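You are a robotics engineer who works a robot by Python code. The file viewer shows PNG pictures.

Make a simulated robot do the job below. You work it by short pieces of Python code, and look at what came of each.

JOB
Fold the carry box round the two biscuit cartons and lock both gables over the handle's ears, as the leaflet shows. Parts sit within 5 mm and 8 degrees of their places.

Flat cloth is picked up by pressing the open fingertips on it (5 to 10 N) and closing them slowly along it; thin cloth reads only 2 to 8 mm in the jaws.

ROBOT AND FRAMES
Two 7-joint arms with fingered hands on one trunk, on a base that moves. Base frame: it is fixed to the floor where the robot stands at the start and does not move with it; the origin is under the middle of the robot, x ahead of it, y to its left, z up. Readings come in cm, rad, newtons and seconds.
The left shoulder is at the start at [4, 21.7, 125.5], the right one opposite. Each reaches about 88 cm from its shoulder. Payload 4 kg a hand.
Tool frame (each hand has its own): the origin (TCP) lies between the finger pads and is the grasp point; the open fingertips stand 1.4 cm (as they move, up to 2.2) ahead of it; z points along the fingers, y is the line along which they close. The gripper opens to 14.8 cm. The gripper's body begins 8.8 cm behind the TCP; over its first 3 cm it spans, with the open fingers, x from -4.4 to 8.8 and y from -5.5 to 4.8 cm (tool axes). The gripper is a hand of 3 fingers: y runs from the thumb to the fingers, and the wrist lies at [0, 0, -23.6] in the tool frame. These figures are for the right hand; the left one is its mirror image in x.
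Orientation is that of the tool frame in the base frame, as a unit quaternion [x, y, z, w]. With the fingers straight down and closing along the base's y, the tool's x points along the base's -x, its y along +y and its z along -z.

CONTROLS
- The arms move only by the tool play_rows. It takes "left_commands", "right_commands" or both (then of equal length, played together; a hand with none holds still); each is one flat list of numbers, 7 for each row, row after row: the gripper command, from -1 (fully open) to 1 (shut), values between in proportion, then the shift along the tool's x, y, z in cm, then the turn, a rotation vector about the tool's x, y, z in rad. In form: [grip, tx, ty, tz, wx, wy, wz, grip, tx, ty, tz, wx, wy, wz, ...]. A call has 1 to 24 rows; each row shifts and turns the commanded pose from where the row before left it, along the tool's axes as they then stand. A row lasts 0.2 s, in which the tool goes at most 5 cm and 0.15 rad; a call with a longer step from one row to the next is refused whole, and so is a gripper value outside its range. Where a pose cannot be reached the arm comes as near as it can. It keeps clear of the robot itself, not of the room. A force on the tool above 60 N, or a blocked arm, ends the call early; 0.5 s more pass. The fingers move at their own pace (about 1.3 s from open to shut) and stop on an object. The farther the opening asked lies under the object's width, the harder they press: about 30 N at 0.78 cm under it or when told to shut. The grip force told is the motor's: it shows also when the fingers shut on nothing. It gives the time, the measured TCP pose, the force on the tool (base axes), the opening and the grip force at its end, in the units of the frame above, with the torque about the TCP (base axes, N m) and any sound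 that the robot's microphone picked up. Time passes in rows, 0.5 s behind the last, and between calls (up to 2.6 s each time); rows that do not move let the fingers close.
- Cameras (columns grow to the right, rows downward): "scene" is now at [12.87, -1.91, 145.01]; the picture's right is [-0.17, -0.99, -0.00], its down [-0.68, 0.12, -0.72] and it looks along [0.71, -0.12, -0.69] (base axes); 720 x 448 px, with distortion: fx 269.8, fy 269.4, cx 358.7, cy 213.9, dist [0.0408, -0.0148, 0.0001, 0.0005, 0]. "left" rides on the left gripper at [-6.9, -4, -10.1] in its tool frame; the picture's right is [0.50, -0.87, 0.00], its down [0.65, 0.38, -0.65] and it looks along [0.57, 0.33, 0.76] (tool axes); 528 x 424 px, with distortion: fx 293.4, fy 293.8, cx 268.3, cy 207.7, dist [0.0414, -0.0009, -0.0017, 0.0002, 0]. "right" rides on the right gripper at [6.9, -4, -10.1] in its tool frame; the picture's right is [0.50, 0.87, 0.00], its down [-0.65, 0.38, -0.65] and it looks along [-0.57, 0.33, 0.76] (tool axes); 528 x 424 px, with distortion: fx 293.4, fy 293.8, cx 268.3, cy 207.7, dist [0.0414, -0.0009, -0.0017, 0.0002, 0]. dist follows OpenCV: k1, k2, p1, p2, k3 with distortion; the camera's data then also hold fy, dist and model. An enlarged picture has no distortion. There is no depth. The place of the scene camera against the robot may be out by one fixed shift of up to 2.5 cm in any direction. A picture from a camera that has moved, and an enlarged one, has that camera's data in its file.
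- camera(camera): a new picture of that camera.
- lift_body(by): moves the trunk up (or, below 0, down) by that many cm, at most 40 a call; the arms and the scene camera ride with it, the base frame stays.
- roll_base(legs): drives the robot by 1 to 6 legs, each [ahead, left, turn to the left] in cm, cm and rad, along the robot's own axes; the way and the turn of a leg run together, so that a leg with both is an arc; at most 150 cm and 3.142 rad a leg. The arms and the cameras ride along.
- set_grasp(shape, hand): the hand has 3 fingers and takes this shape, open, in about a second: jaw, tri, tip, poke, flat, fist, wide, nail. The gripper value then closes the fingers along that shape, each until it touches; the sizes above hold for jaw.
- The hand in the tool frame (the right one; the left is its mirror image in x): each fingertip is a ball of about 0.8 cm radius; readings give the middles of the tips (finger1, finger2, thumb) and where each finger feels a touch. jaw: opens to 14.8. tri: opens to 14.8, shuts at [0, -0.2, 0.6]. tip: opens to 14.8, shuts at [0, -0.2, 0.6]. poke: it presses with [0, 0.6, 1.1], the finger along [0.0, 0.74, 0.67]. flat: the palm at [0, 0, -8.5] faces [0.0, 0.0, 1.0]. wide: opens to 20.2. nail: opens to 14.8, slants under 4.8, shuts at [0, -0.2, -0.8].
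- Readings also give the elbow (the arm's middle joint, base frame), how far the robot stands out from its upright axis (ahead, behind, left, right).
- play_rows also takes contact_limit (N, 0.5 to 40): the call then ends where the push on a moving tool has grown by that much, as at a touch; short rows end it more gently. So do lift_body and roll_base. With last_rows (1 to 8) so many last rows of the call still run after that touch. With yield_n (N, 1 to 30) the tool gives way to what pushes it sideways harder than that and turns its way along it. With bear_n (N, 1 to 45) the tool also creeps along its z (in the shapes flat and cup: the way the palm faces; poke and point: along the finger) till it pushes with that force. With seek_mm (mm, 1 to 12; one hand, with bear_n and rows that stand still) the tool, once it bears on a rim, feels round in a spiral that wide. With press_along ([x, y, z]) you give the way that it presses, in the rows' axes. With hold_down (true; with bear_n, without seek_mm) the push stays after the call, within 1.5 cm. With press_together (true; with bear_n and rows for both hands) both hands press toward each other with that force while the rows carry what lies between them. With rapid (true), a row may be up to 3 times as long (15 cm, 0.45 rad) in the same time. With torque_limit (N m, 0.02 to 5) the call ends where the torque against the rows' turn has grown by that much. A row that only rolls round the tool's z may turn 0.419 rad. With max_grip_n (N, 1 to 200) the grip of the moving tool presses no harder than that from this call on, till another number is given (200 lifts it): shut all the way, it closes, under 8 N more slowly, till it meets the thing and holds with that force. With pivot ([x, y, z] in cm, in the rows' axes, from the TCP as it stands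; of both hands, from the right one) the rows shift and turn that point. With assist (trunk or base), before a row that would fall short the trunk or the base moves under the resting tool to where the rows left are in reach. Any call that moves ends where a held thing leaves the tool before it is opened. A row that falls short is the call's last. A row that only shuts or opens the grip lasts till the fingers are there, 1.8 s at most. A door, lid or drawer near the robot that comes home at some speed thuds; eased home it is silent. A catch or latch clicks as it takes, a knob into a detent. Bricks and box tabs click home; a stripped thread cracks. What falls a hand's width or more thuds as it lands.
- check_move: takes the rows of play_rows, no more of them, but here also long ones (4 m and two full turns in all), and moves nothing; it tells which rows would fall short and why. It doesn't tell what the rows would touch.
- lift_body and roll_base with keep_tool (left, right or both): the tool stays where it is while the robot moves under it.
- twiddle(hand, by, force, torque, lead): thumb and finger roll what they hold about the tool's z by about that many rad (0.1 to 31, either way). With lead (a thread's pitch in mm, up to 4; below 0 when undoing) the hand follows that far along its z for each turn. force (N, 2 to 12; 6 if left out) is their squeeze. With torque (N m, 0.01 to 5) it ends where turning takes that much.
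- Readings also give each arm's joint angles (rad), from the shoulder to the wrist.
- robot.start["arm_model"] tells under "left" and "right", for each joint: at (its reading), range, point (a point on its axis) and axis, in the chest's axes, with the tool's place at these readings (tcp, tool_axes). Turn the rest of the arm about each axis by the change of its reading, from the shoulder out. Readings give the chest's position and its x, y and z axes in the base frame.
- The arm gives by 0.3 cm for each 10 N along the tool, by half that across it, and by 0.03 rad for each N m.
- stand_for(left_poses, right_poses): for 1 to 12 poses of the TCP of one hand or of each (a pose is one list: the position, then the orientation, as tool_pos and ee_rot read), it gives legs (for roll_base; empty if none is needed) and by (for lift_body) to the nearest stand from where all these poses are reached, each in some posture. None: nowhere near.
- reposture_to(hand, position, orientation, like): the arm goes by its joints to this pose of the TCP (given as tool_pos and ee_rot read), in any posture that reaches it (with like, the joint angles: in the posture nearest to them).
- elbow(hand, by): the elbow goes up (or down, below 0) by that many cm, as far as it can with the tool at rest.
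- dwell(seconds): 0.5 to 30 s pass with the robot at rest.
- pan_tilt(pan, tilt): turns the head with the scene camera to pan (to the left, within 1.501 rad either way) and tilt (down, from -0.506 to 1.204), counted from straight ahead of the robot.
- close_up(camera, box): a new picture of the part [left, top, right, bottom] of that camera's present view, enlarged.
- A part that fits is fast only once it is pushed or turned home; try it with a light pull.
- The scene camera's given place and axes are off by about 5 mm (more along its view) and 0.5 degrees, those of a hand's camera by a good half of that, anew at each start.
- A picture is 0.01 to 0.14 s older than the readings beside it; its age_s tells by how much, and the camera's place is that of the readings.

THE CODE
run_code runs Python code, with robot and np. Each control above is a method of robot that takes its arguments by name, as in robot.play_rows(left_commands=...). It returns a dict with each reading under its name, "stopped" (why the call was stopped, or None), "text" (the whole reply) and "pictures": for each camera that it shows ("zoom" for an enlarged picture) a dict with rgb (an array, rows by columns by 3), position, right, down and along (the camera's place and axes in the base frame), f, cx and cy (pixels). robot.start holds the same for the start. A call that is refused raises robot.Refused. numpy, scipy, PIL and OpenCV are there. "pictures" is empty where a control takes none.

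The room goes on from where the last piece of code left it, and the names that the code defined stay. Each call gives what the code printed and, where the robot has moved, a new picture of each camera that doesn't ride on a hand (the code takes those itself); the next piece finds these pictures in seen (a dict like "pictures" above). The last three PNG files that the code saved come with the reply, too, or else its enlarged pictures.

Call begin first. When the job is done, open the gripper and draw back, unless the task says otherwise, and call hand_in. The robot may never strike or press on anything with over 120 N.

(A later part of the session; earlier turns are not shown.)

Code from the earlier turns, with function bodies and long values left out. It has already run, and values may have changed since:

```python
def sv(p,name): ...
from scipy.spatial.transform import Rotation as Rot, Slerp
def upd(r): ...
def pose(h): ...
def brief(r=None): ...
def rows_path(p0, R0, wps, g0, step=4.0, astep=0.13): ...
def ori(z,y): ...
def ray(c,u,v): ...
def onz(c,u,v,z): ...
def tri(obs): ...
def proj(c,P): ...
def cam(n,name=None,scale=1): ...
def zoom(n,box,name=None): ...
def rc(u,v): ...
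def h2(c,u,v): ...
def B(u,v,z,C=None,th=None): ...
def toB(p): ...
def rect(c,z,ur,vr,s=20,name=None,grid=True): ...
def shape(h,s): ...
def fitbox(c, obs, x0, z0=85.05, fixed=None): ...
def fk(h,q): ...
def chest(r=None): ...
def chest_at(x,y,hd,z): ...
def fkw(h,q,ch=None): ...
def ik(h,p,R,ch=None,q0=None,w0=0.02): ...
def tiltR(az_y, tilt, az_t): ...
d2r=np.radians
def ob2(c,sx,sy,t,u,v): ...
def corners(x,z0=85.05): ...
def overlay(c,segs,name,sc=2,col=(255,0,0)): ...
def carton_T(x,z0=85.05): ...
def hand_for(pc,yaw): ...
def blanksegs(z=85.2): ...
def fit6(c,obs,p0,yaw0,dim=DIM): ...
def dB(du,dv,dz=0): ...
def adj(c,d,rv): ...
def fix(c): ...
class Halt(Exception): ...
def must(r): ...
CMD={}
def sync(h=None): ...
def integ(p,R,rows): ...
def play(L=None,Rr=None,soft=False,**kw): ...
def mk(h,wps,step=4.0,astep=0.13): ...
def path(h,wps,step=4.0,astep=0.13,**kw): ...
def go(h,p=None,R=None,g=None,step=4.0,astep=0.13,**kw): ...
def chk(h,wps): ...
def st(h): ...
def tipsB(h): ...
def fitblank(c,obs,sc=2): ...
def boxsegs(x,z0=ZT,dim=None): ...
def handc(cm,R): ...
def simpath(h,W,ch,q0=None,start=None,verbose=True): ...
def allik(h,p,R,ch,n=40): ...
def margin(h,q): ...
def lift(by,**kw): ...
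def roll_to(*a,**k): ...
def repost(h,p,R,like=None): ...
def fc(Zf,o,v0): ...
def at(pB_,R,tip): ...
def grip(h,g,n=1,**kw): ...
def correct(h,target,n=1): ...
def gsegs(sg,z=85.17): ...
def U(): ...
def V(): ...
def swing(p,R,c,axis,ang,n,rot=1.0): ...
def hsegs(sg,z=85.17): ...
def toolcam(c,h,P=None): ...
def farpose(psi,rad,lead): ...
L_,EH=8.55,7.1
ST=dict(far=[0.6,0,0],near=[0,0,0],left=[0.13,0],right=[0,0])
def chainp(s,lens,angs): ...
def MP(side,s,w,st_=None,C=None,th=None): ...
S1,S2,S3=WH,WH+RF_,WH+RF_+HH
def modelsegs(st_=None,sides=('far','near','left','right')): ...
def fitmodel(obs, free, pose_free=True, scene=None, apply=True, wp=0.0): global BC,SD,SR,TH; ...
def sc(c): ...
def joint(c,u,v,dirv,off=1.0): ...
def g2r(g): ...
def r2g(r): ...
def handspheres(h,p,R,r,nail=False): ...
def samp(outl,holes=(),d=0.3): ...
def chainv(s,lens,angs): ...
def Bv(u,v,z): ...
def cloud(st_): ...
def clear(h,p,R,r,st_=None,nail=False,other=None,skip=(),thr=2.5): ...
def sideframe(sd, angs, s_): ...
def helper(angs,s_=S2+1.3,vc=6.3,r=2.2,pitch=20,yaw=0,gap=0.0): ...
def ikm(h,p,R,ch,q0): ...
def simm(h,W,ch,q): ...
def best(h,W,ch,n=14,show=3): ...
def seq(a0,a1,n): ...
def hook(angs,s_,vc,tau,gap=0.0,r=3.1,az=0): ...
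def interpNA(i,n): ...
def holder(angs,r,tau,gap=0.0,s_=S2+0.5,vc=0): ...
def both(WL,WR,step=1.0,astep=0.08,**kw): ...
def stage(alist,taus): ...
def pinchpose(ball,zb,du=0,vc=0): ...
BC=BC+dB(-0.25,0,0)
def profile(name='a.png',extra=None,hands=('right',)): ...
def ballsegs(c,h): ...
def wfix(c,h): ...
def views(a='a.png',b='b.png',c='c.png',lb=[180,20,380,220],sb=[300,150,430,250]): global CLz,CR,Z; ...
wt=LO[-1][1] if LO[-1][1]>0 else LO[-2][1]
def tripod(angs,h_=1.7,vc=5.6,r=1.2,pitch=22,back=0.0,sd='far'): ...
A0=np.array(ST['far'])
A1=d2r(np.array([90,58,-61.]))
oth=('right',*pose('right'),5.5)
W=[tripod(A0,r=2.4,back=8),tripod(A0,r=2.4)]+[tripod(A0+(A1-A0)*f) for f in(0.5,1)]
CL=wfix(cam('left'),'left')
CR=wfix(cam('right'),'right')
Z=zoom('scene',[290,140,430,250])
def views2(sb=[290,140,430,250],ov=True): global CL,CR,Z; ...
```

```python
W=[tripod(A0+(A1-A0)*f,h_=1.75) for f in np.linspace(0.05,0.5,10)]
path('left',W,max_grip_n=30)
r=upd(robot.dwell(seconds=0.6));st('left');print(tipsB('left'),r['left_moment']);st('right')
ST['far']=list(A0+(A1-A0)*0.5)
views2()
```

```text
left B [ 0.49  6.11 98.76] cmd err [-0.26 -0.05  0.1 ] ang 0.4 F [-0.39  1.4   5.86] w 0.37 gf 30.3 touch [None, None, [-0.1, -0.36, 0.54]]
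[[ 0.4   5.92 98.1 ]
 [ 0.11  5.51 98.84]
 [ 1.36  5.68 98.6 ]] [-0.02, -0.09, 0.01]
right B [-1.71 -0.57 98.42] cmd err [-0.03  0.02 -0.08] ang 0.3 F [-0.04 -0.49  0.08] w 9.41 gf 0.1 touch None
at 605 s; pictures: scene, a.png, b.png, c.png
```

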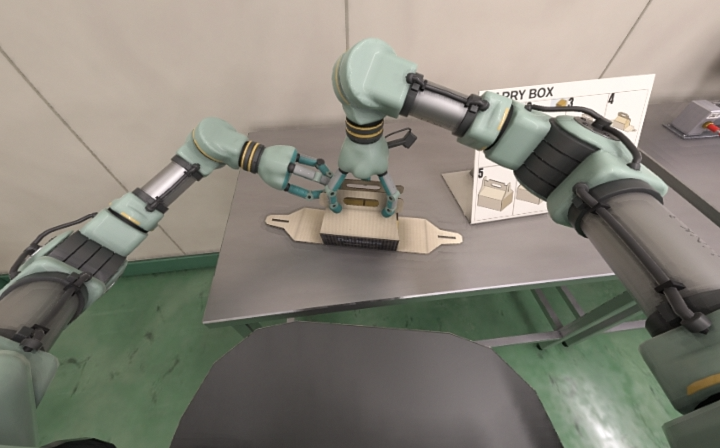

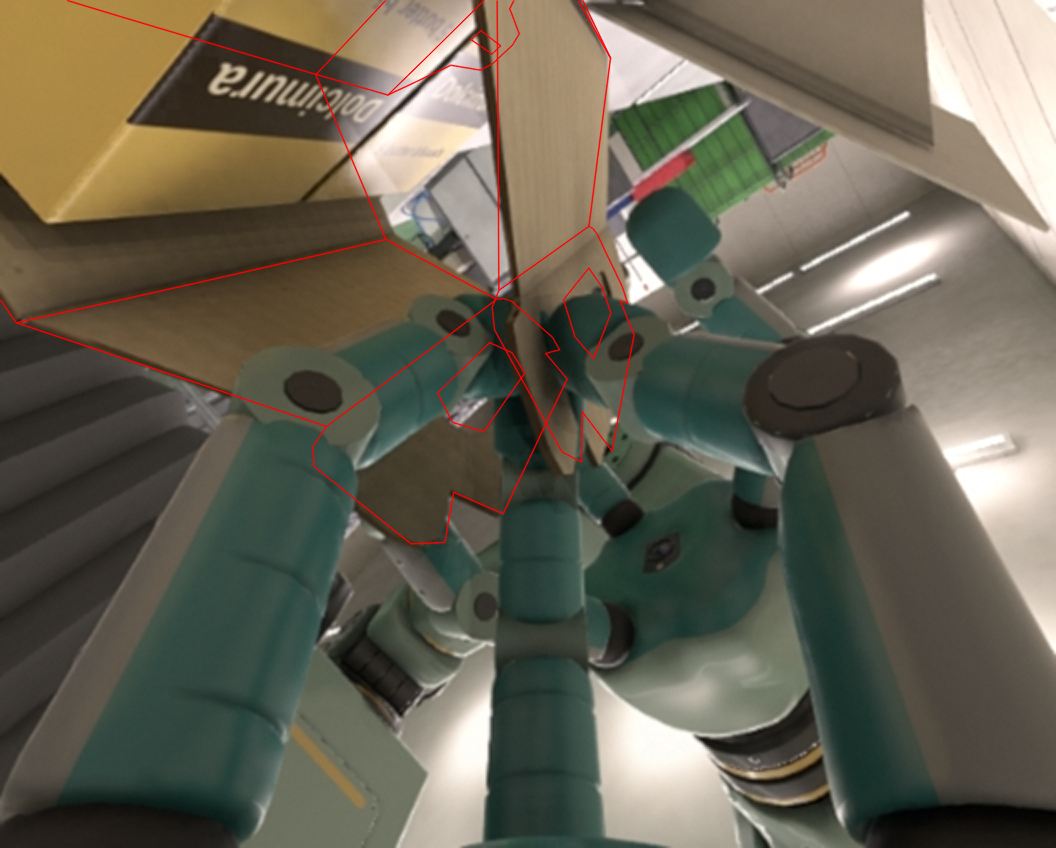

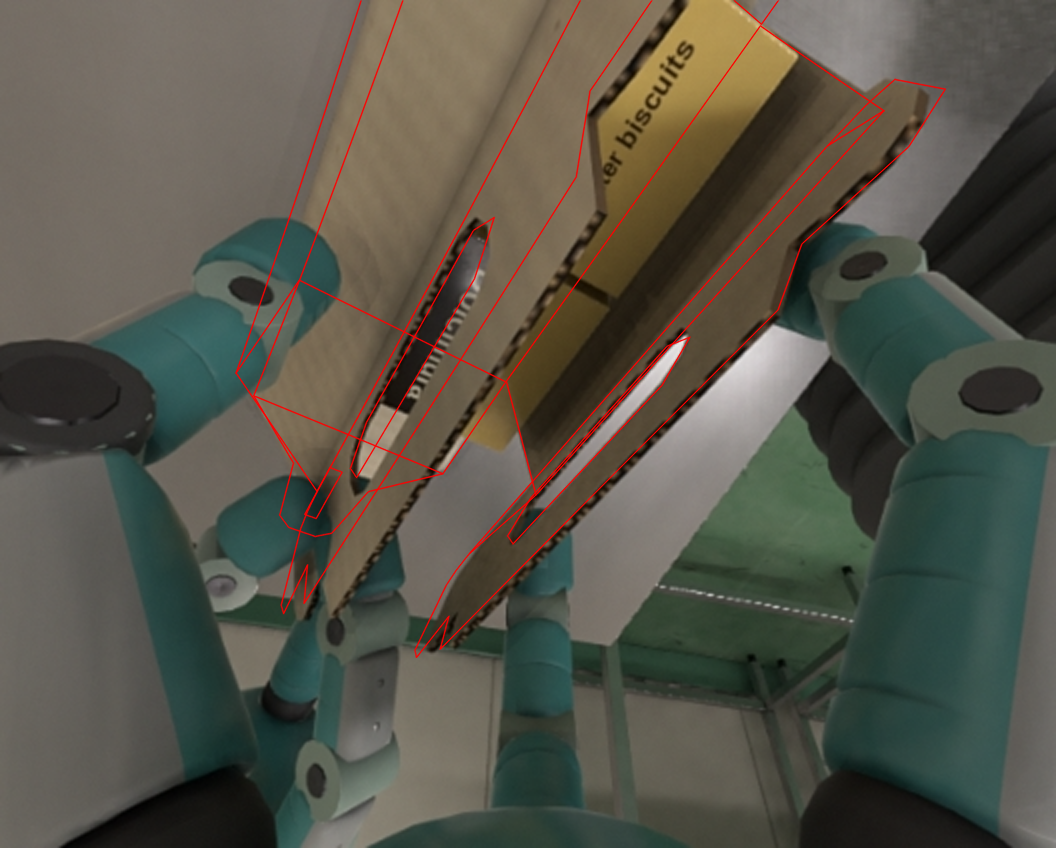

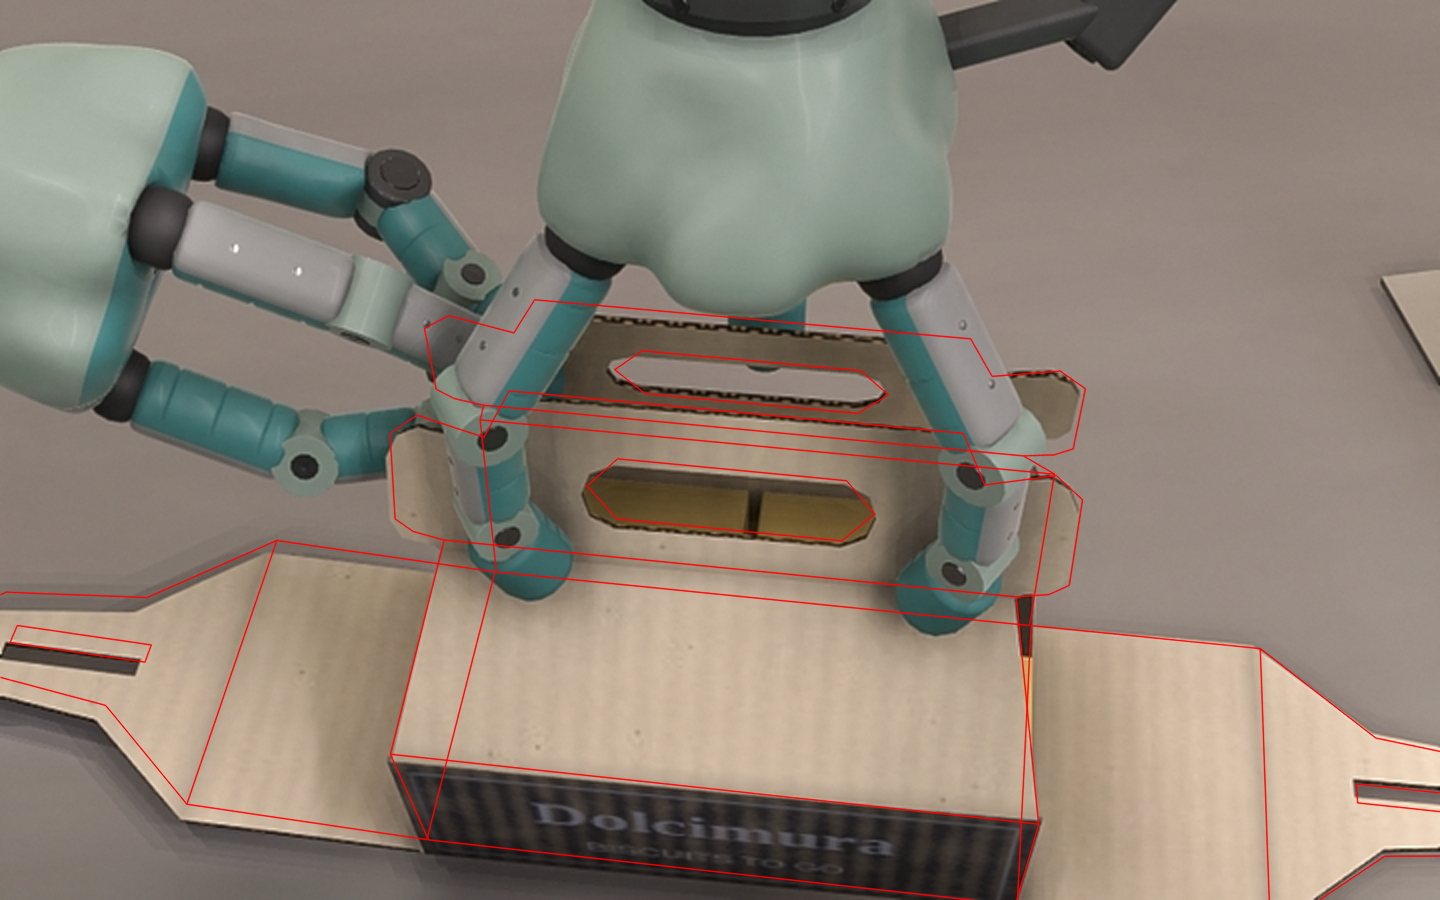

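```python
def tri2(f,extra,du=0,dz=0):
    a=A0+(A1-A0)*f;p,R=tripod(a,h_=1.75);c=p+R.apply([0,-.3,.6])
    Q=Rot.from_rotvec(V()*d2r(extra)) if 'Rot' in globals() else type(R).from_rotvec(V()*d2r(extra))
    return c+Q.apply(p-c)+dB(du,0,dz),Q*R
p,R=tri2(1,10);print(toB(B(0,0,0)+R.apply([1,0,0])),toB(B(0,0,0)+tri2(1,0)[1].apply([1,0,0])))
W=[tri2(0.5+0.5*k,11*k,du=0.1*k,dz=-0.15*k) for k in np.linspace(0.1,1,10)]
print(chk('left',W[-1:]))
path('left',W)
r=upd(robot.dwell(seconds=0.6));st('left');print(tipsB('left'),r['left_moment']);st('right')
ST['far']=list(A1)
views2()
```

```text
[ 0.21 -0.37  0.9 ] [ 0.05 -0.37  0.93]
every row is in reach
True
left B [ 0.05  6.1  97.23] cmd err [ 0.01 -0.05  0.04] ang 0.3 F [-0.76  0.22  4.46] w 0.37 gf 30.0 touch [None, None, [-0.15, -0.37, 0.48]]
[[-0.27  5.92 96.65]
 [-0.28  5.52 97.44]
 [ 0.68  5.73 96.91]] [-0.01, -0.08, 0.02]
right B [-1.69 -0.59 98.42] cmd err [-0.02 -0.   -0.08] ang 0.3 F [-0.11  0.12  0.14] w 9.41 gf 0.0 touch None
at 608 s; pictures: scene, a.png, b.png, c.png
```

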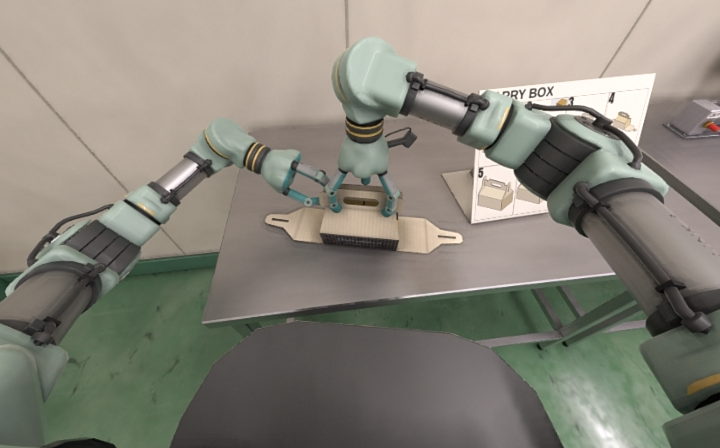

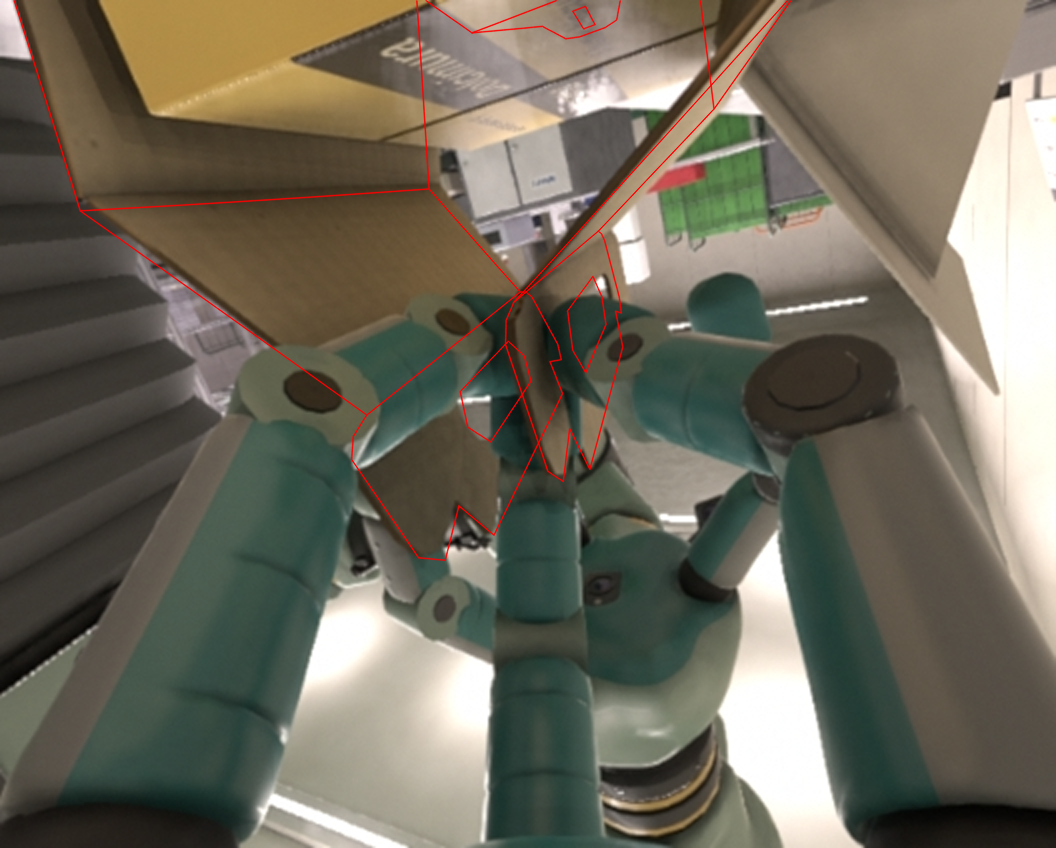

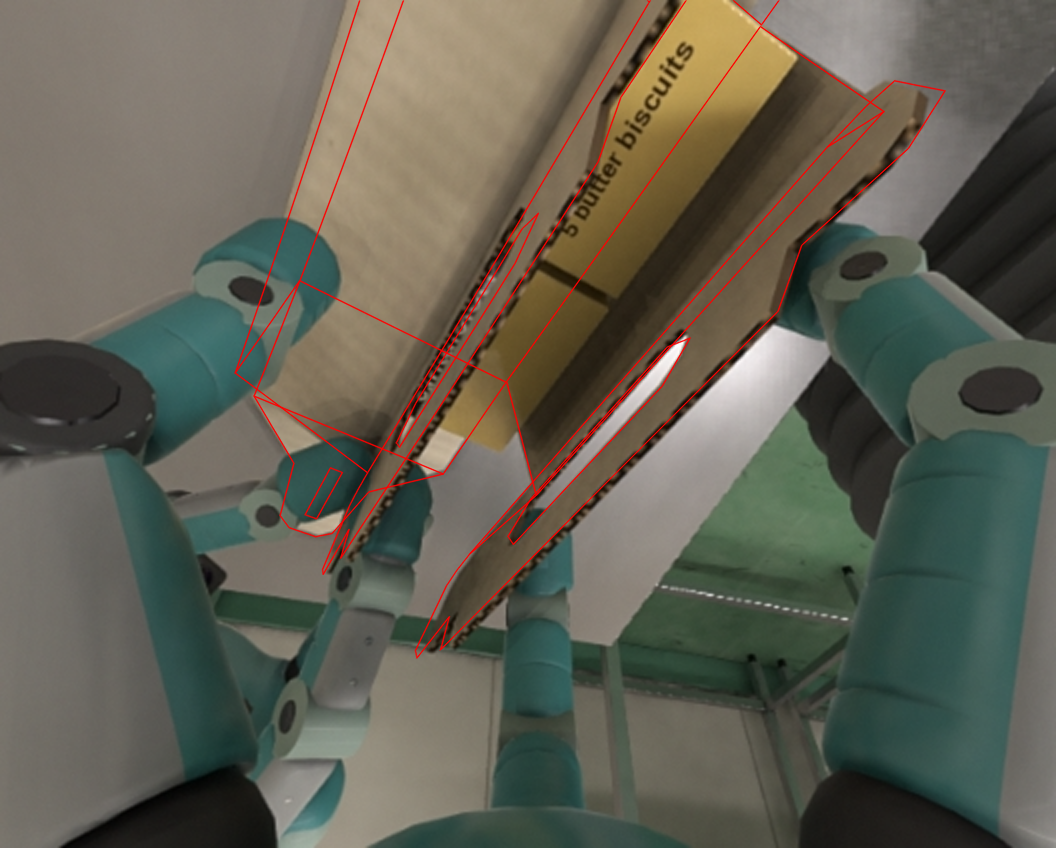

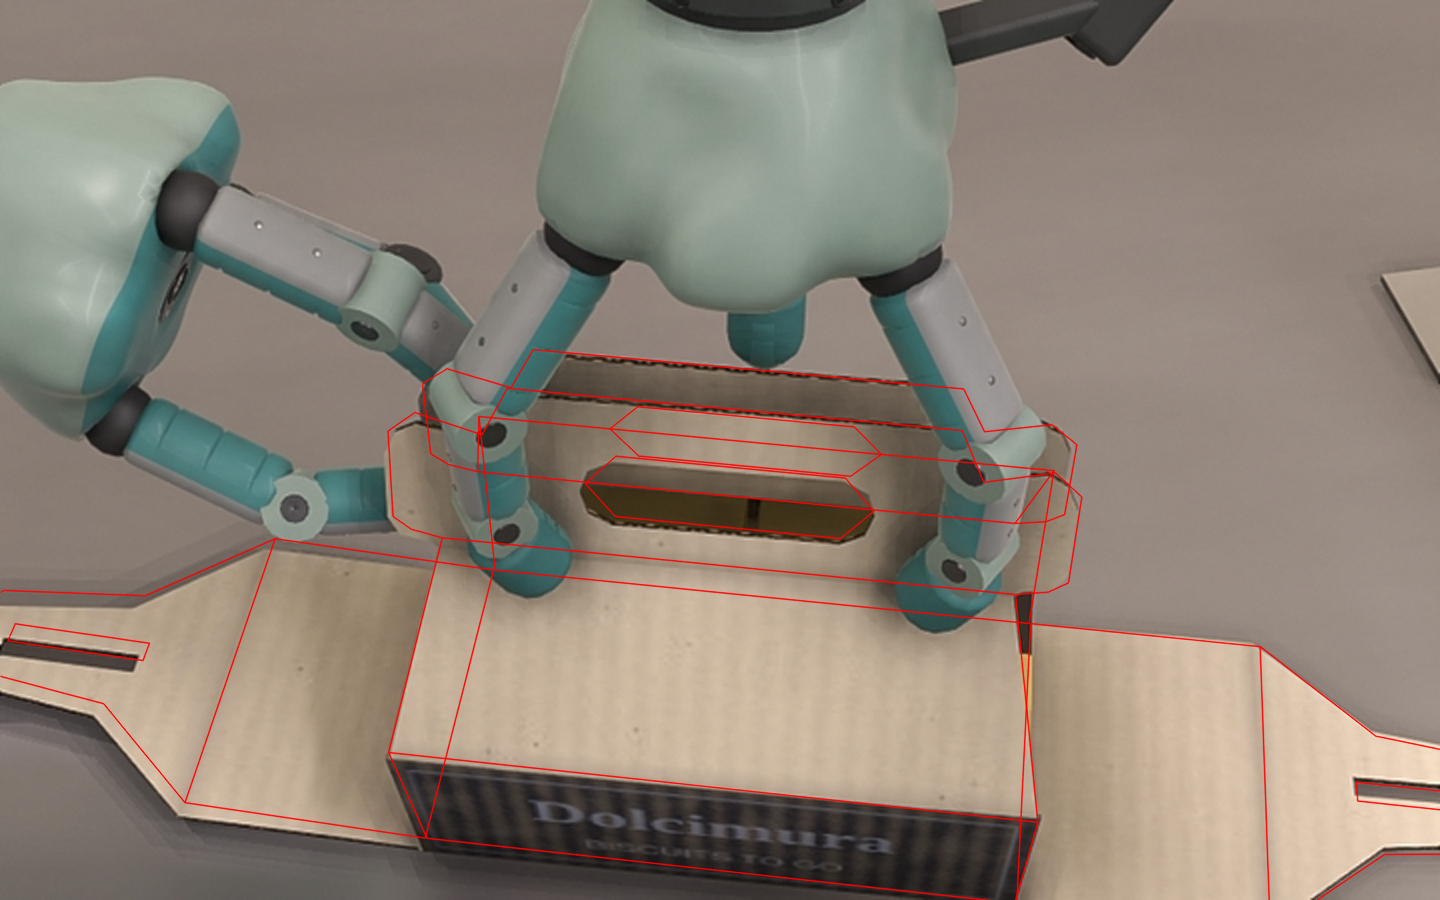

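```python
p=toB(CMD['right'][0])
path('right',[(B(p[0]-0.3,p[1],p[2]+1.0),None),(B(p[0],p[1]-1.5,p[2]+6),None),(B(-0.5,-3,p[2]+11),None)],step=1.0)
st('right')
A2=d2r(np.array([78,41,-40.]))
def tri3(a,extra=0,**kw):
    p,R=tripod(a,h_=1.75,**kw);c=p+R.apply([0,-.3,.6]);Q=type(R).from_rotvec(V()*d2r(extra))
    return c+Q.apply(p-c),Q*R
W=[tri3(A1+(A2-A1)*k,11*(1-k)) for k in np.linspace(0.08,1,12)]
print(chk('left',W[-1:]))
path('left',W)
r=upd(robot.dwell(seconds=0.6));st('left');print(tipsB('left'),r['left_moment'])
ST['far']=list(A2)
views2()
```

```text
right B [ -0.74  -2.94 109.39] cmd err [-0.24  0.06 -0.11] ang 0.3 F [ 1.  -0.2 -0.4] w 9.41 gf 0.1 touch None
every row is in reach
True
left B [ 3.88  6.13 99.06] cmd err [ 0.09 -0.03 -0.15] ang 0.2 F [ 0.22  0.38 -0.26] w 0.37 gf 30.0 touch [None, None, [-0.04, -0.35, 0.52]]
[[ 3.47  5.98 98.47]
 [ 3.53  5.54 99.26]
 [ 4.52  5.75 98.77]] [-0.03, 0.03, 0.0]
at 615 s; pictures: scene, a.png, b.png, c.png
```

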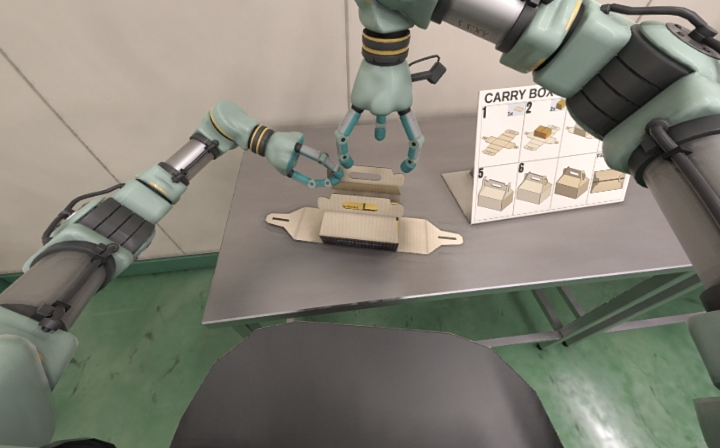

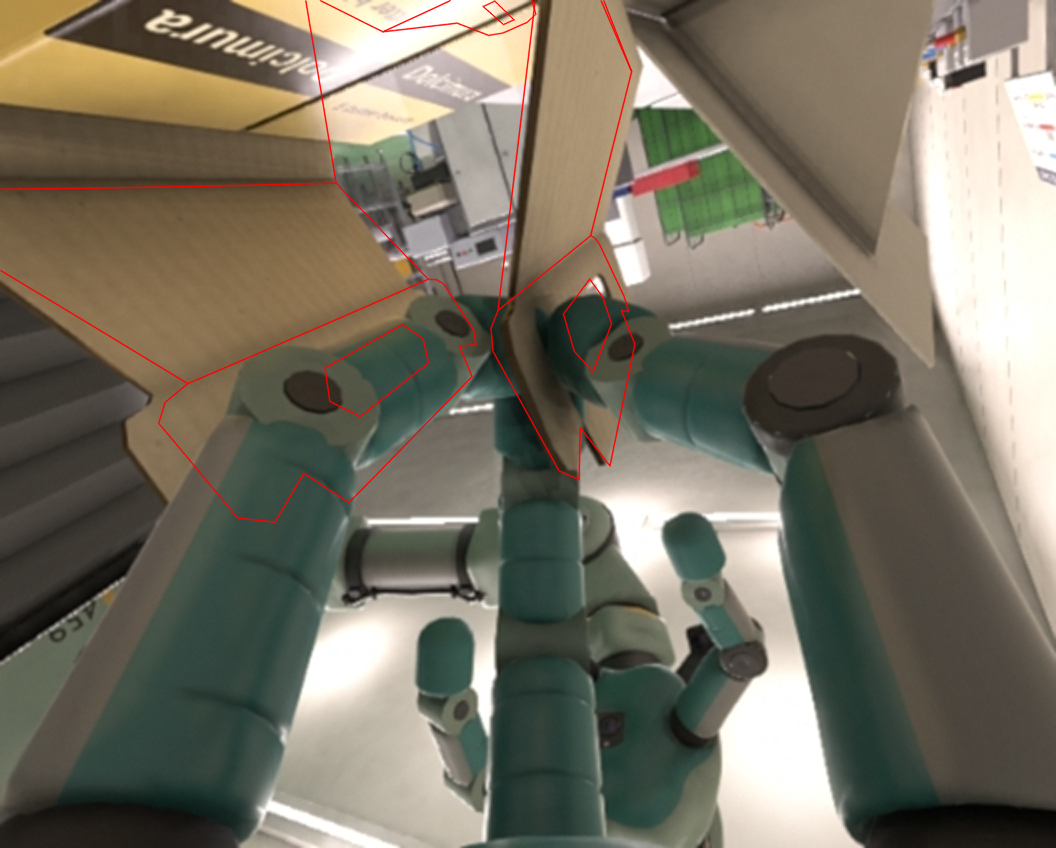

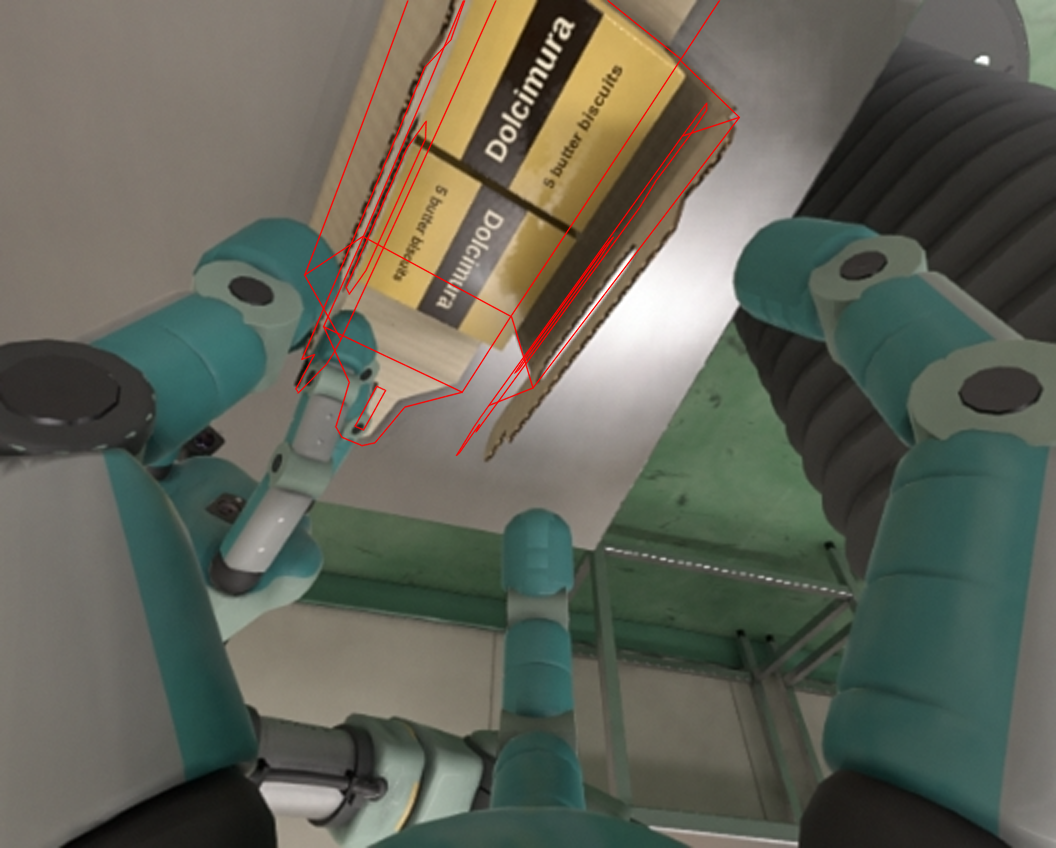

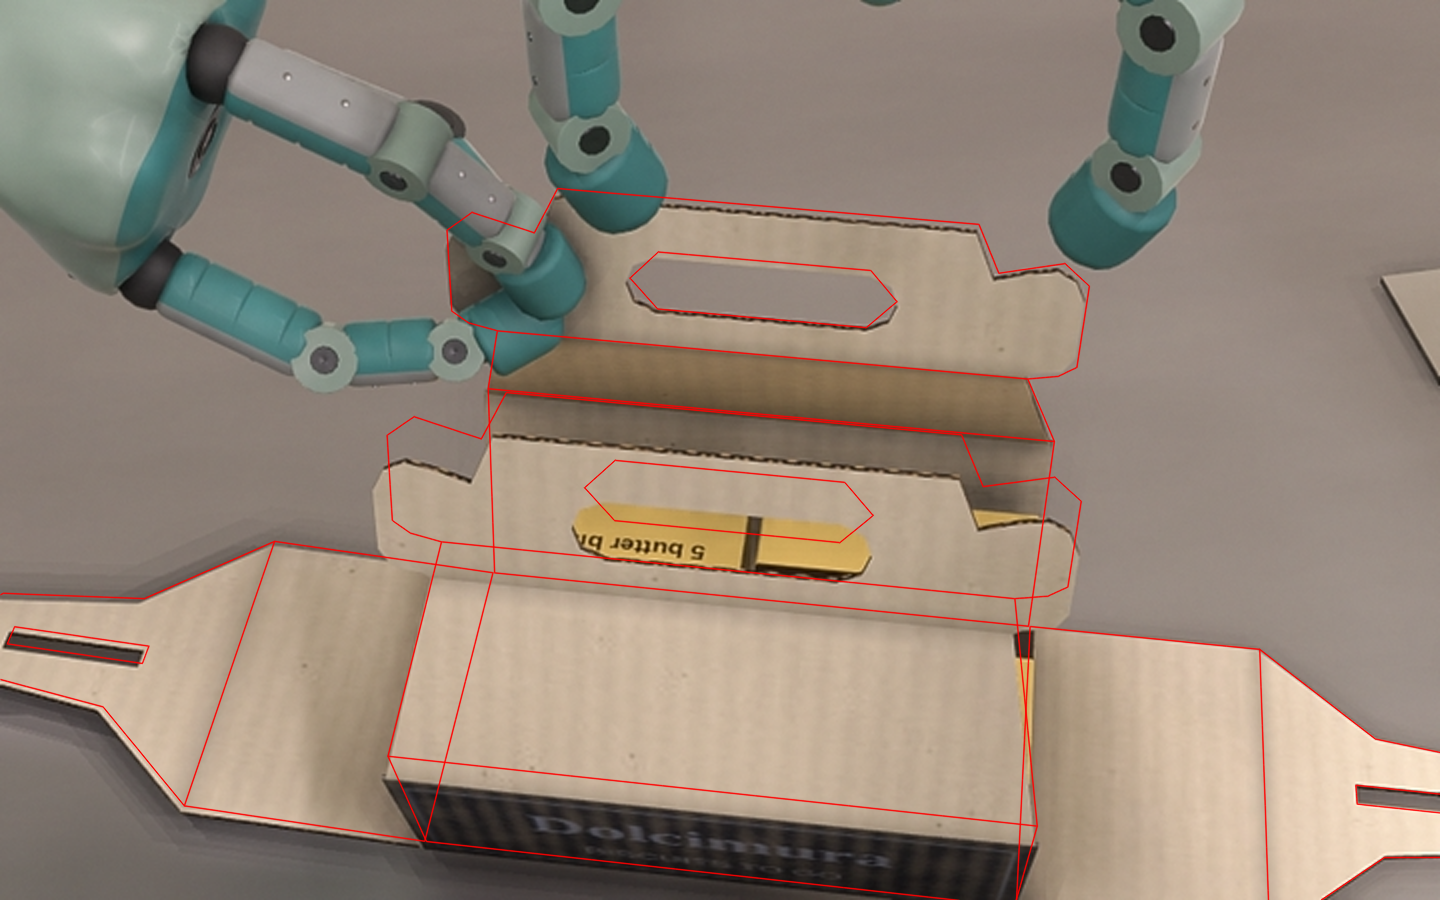

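```python
path('left',[(*tri3(A2,r=1.6),r2g(2.4))]);grip('left',r2g(2.4),3)
path('left',[tri3(A2,r=2.0,back=5),tri3(A2,r=2.0,back=9)],step=1.2)
p,R=CMD['left'];go('left',B(0.5,15.5,99),tripod(d2r(np.array([90,58,-58.])))[1],step=1.5)
upd(robot.dwell(seconds=0.6));st('left')
views2()
```

```text
left B [ 0.51 15.58 98.77] cmd err [ 0.01  0.08 -0.23] ang 0.3 F [-0.28  0.23  0.27] w 3.33 gf 0.0 touch None
at 621 s; pictures: scene, a.png, b.png, c.png
```

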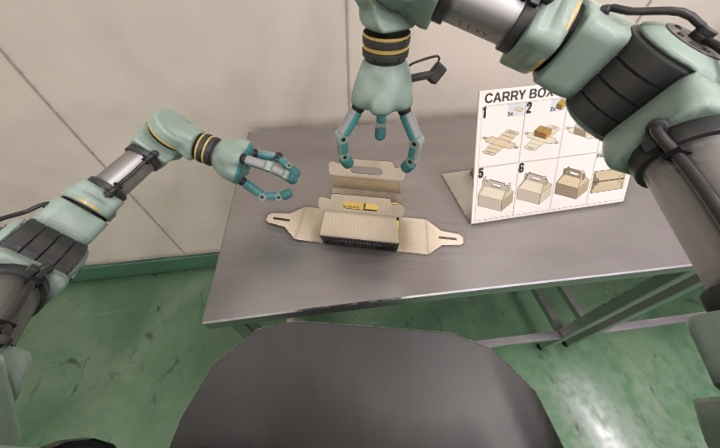

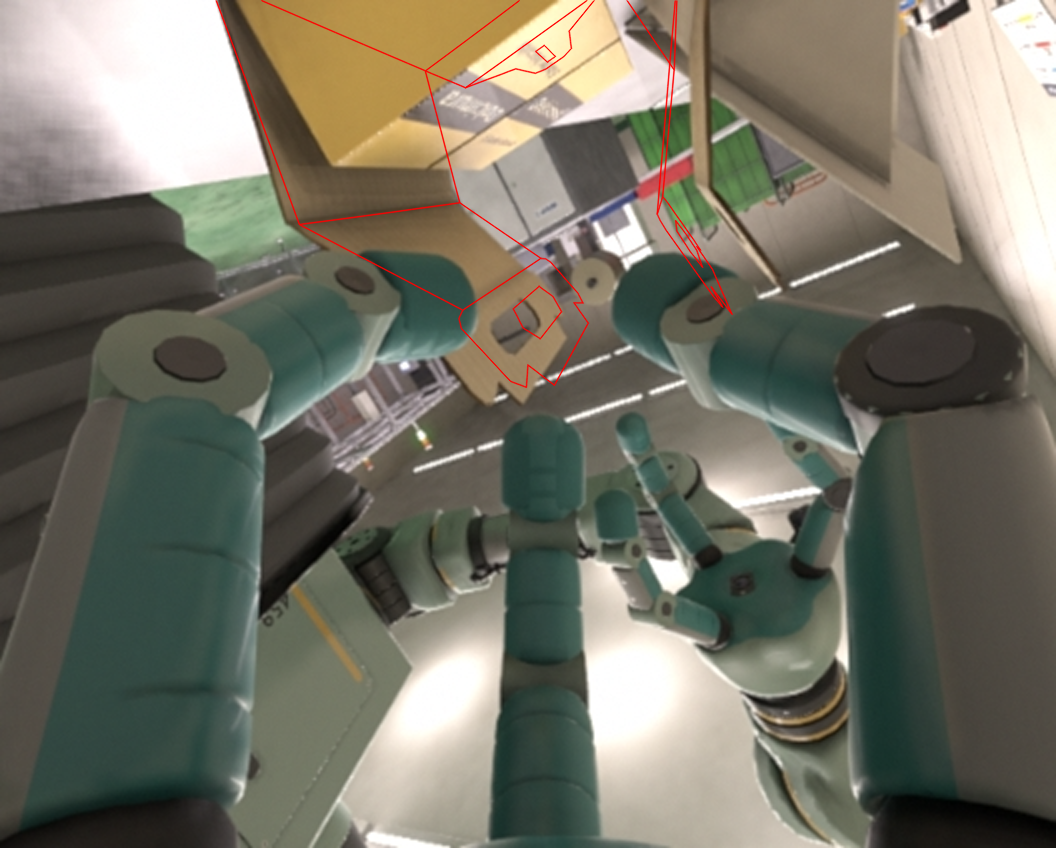

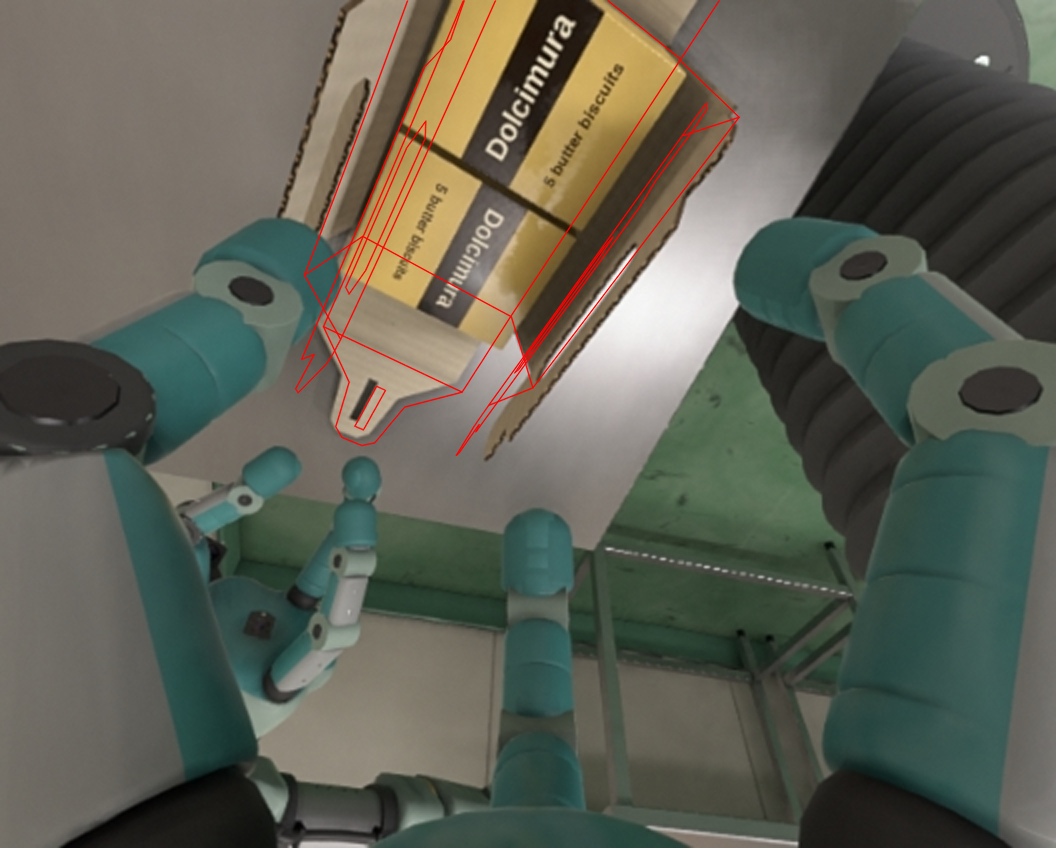

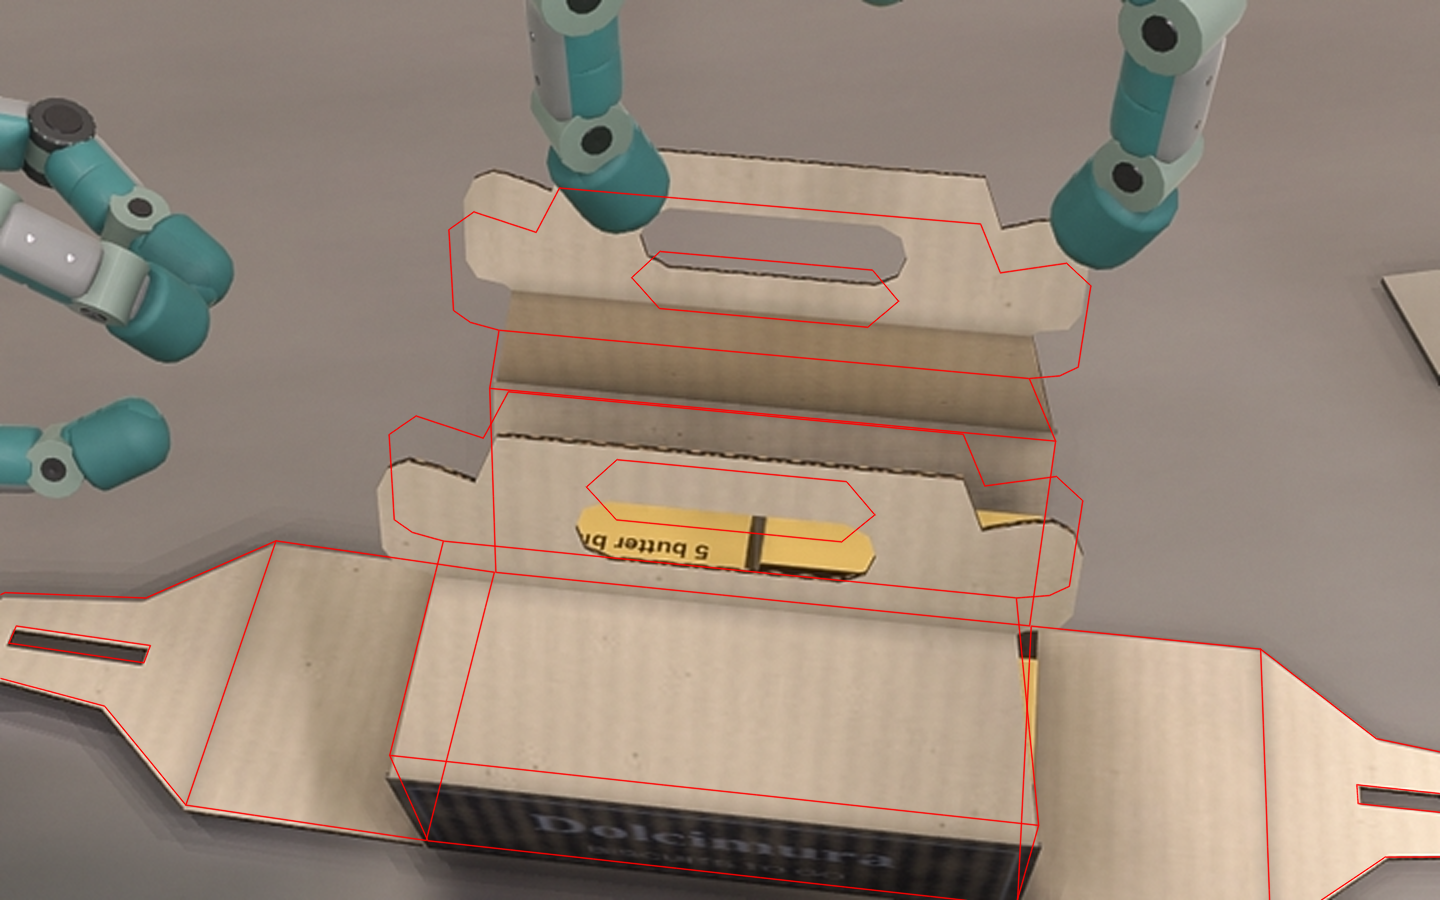

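```python
Zs=sc(Z)
obs=[(Zs,'near',0,8.5,427,846),(Zs,'near',S1,8.45,386,777),(Zs,'near',S1,-8.45,1040,846),(Zs,'near',S2,-7.2,1018,632),(Zs,'near',S3,wt,497,436),(Zs,'near',S3,-wt,963,478),(Zs,'near',16.12,6.1,476,482),(Zs,'near',16.12,-6.1,982,529),
(Zs,'far',S3,-wt,986,177),(Zs,'far',16.12,-6.1,1002,227),(Zs,'far',S2,7.2,512,290),(Zs,'far',S2,-7.2,1033,335),(Zs,'far',S1,8.45,497,380),(Zs,'far',S1,-8.45,1056,431),
(Zs,'left',EH,5.16,276,542),(Zs,'left',EH,-5.16,186,807),(Zs,'right',EH,5.16,1261,649),(Zs,'right',EH+2.68,0.34,1357,786),(Zs,'left',EH+2.68,0.34,149,647),
(CL,'far',S2,7.2,697,188),(CL,'far',S3,wt,780,288),(CL,'near',S3,wt,526,402),(CL,'near',S1,8.45,286,222),(CL,'near',S1,-8.45,455,202),
(CR,'far',S3,-wt,341,12),(CR,'near',S3,wt,511,440),(CR,'near',S3,-wt,682,226)]
s=fitmodel(obs,[('near',0),('near',1),('near',2),('far',0),('far',1),('far',2),('left',0)],scene=True)
print(np.round(s.fun[:2*len(obs)].reshape(-1,2),1).tolist())
for sd in('near','far'): print(sd,[toB(MP(sd,x,0))[[0,2]] for x in (S1,S2,S3)])
def tripod(angs,h_=1.7,vc=5.6,r=1.2,pitch=22,back=0.0,sd='far',extra=0):
    p,n,t=sideframe(sd,angs,S2+h_);p=p+[0,0,0.05]+V()*vc
    z=-V()*np.cos(d2r(pitch))-t*np.sin(d2r(pitch));R=ori(z,-n if sd=='far' else n)
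    R=type(R).from_rotvec(V()*d2r(extra))*R
    return p-R.apply([0,-r/4,0.6])+V()*back,R
N0=np.array(ST['near']);N1=d2r(np.array([89,58,-60.]))
oth=('right',*pose('right'),5.5)
for back in(8,3,1.5,0):
    p,R=tripod(N0,r=2.4,back=back,sd='near');print(back,toB(p),clear('left',p,R,2.4,other=oth))
for f in np.linspace(0,1,5):
    a=N0+(N1-N0)*f;st_=dict(ST);st_['near']=list(a);p,R=tripod(a,sd='near',extra=-11*f);print(f,toB(p),clear('left',p,R,1.2,st_,other=oth))
print(chk('left',[tripod(N0,r=2.4,back=8,sd='near'),tripod(N0,sd='near'),tripod(N1,sd='near',extra=-11)]))
```

```text
dpose [ 0.03 -0.19] 1.5 TH -11.88 {'far': [70.4, 40.8, -37.2], 'near': [70.5, 46.2, -18.1], 'left': [4.9, 0.0], 'right': [0.0, 0.0]} res 3.4 ('scene', array([-0.49, -0.08, -0.94]), array([0.17, 1.52, 0.03]))
[[1.1, -0.6], [1.0, 1.6], [-0.3, 1.5], [-0.6, -0.8], [0.4, -0.1], [-0.2, 0.4], [-1.2, -1.6], [1.4, -1.0], [-0.5, 0.1], [1.1, 0.3], [-0.7, 1.0], [-0.6, 1.2], [-0.6, -1.3], [-0.3, -1.5], [-0.3, 0.1], [0.3, 0.2], [-0.3, 0.8], [0.1, 0.0], [0.4, -0.3], [2.4, 2.2], [2.4, 0.8], [-1.1, 0.2], [0.9, 3.4], [0.7, -0.1], [1.5, -0.6], [1.0, 2.9], [-1.0, -0.9]]
near [array([-7.5 , 91.73]), array([-4.81, 97.08]), array([ -4.13, 101.55])]
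far [array([ 7.5 , 91.73]), array([ 5.33, 97.31]), array([  6.57, 101.65])]
8 [-5.11 14.16 99.07] {}
3 [-5.11  9.16 99.07] {'near': ('thtip', 0.9)}
1.5 [-5.11  7.66 99.07] {'near': ('f1tip', 0.9)}
0 [-5.11  6.16 99.07] {'near': ('f1tip', 0.8)}
0.0 [-4.81  6.16 99.03] {'near': ('thtip', 0.0)}
0.25 [-3.7   6.16 98.78] {'near': ('f1tip', -0.0)}
0.5 [-2.64  6.16 98.39] {'near': ('f1tip', -0.1)}
0.75 [-1.63  6.16 97.87] {'near': ('f1tip', -0.1)}
1.0 [-0.69  6.16 97.23] {'far': ('thL1', 1.9), 'near': ('f1tip', -0.2)}
every row is in reach
True
at 621 s; pictures: scene
```

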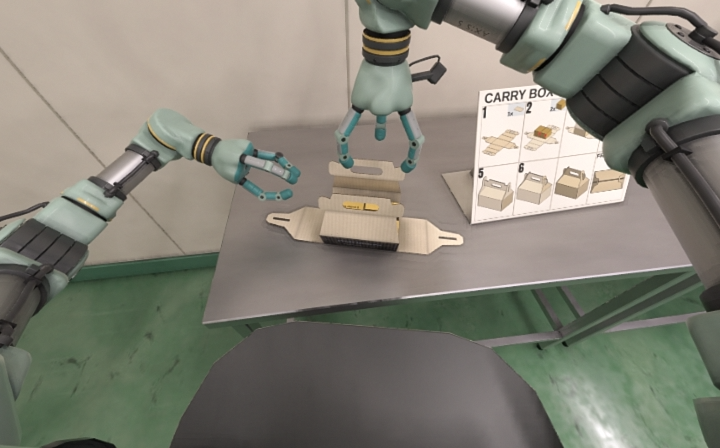

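```python
path('left',[tripod(N0,r=2.4,back=8,sd='near',h_=1.9),tripod(N0,r=2.4,back=3.8,sd='near',h_=1.9)],step=1.5,astep=0.08)
upd(robot.dwell(seconds=0.5));st('left');print(tipsB('left'))
views2()
```

```text
left B [-5.17  9.84 99.13] cmd err [-0.09 -0.12 -0.14] ang 0.3 F [0.2 0.2 0. ] w 3.33 gf 0.1 touch None
[[ -6.6   10.05  97.17]
 [ -6.2    8.43 101.12]
 [ -2.73   9.27  98.53]]
at 623 s; pictures: scene, a.png, b.png, c.png
```

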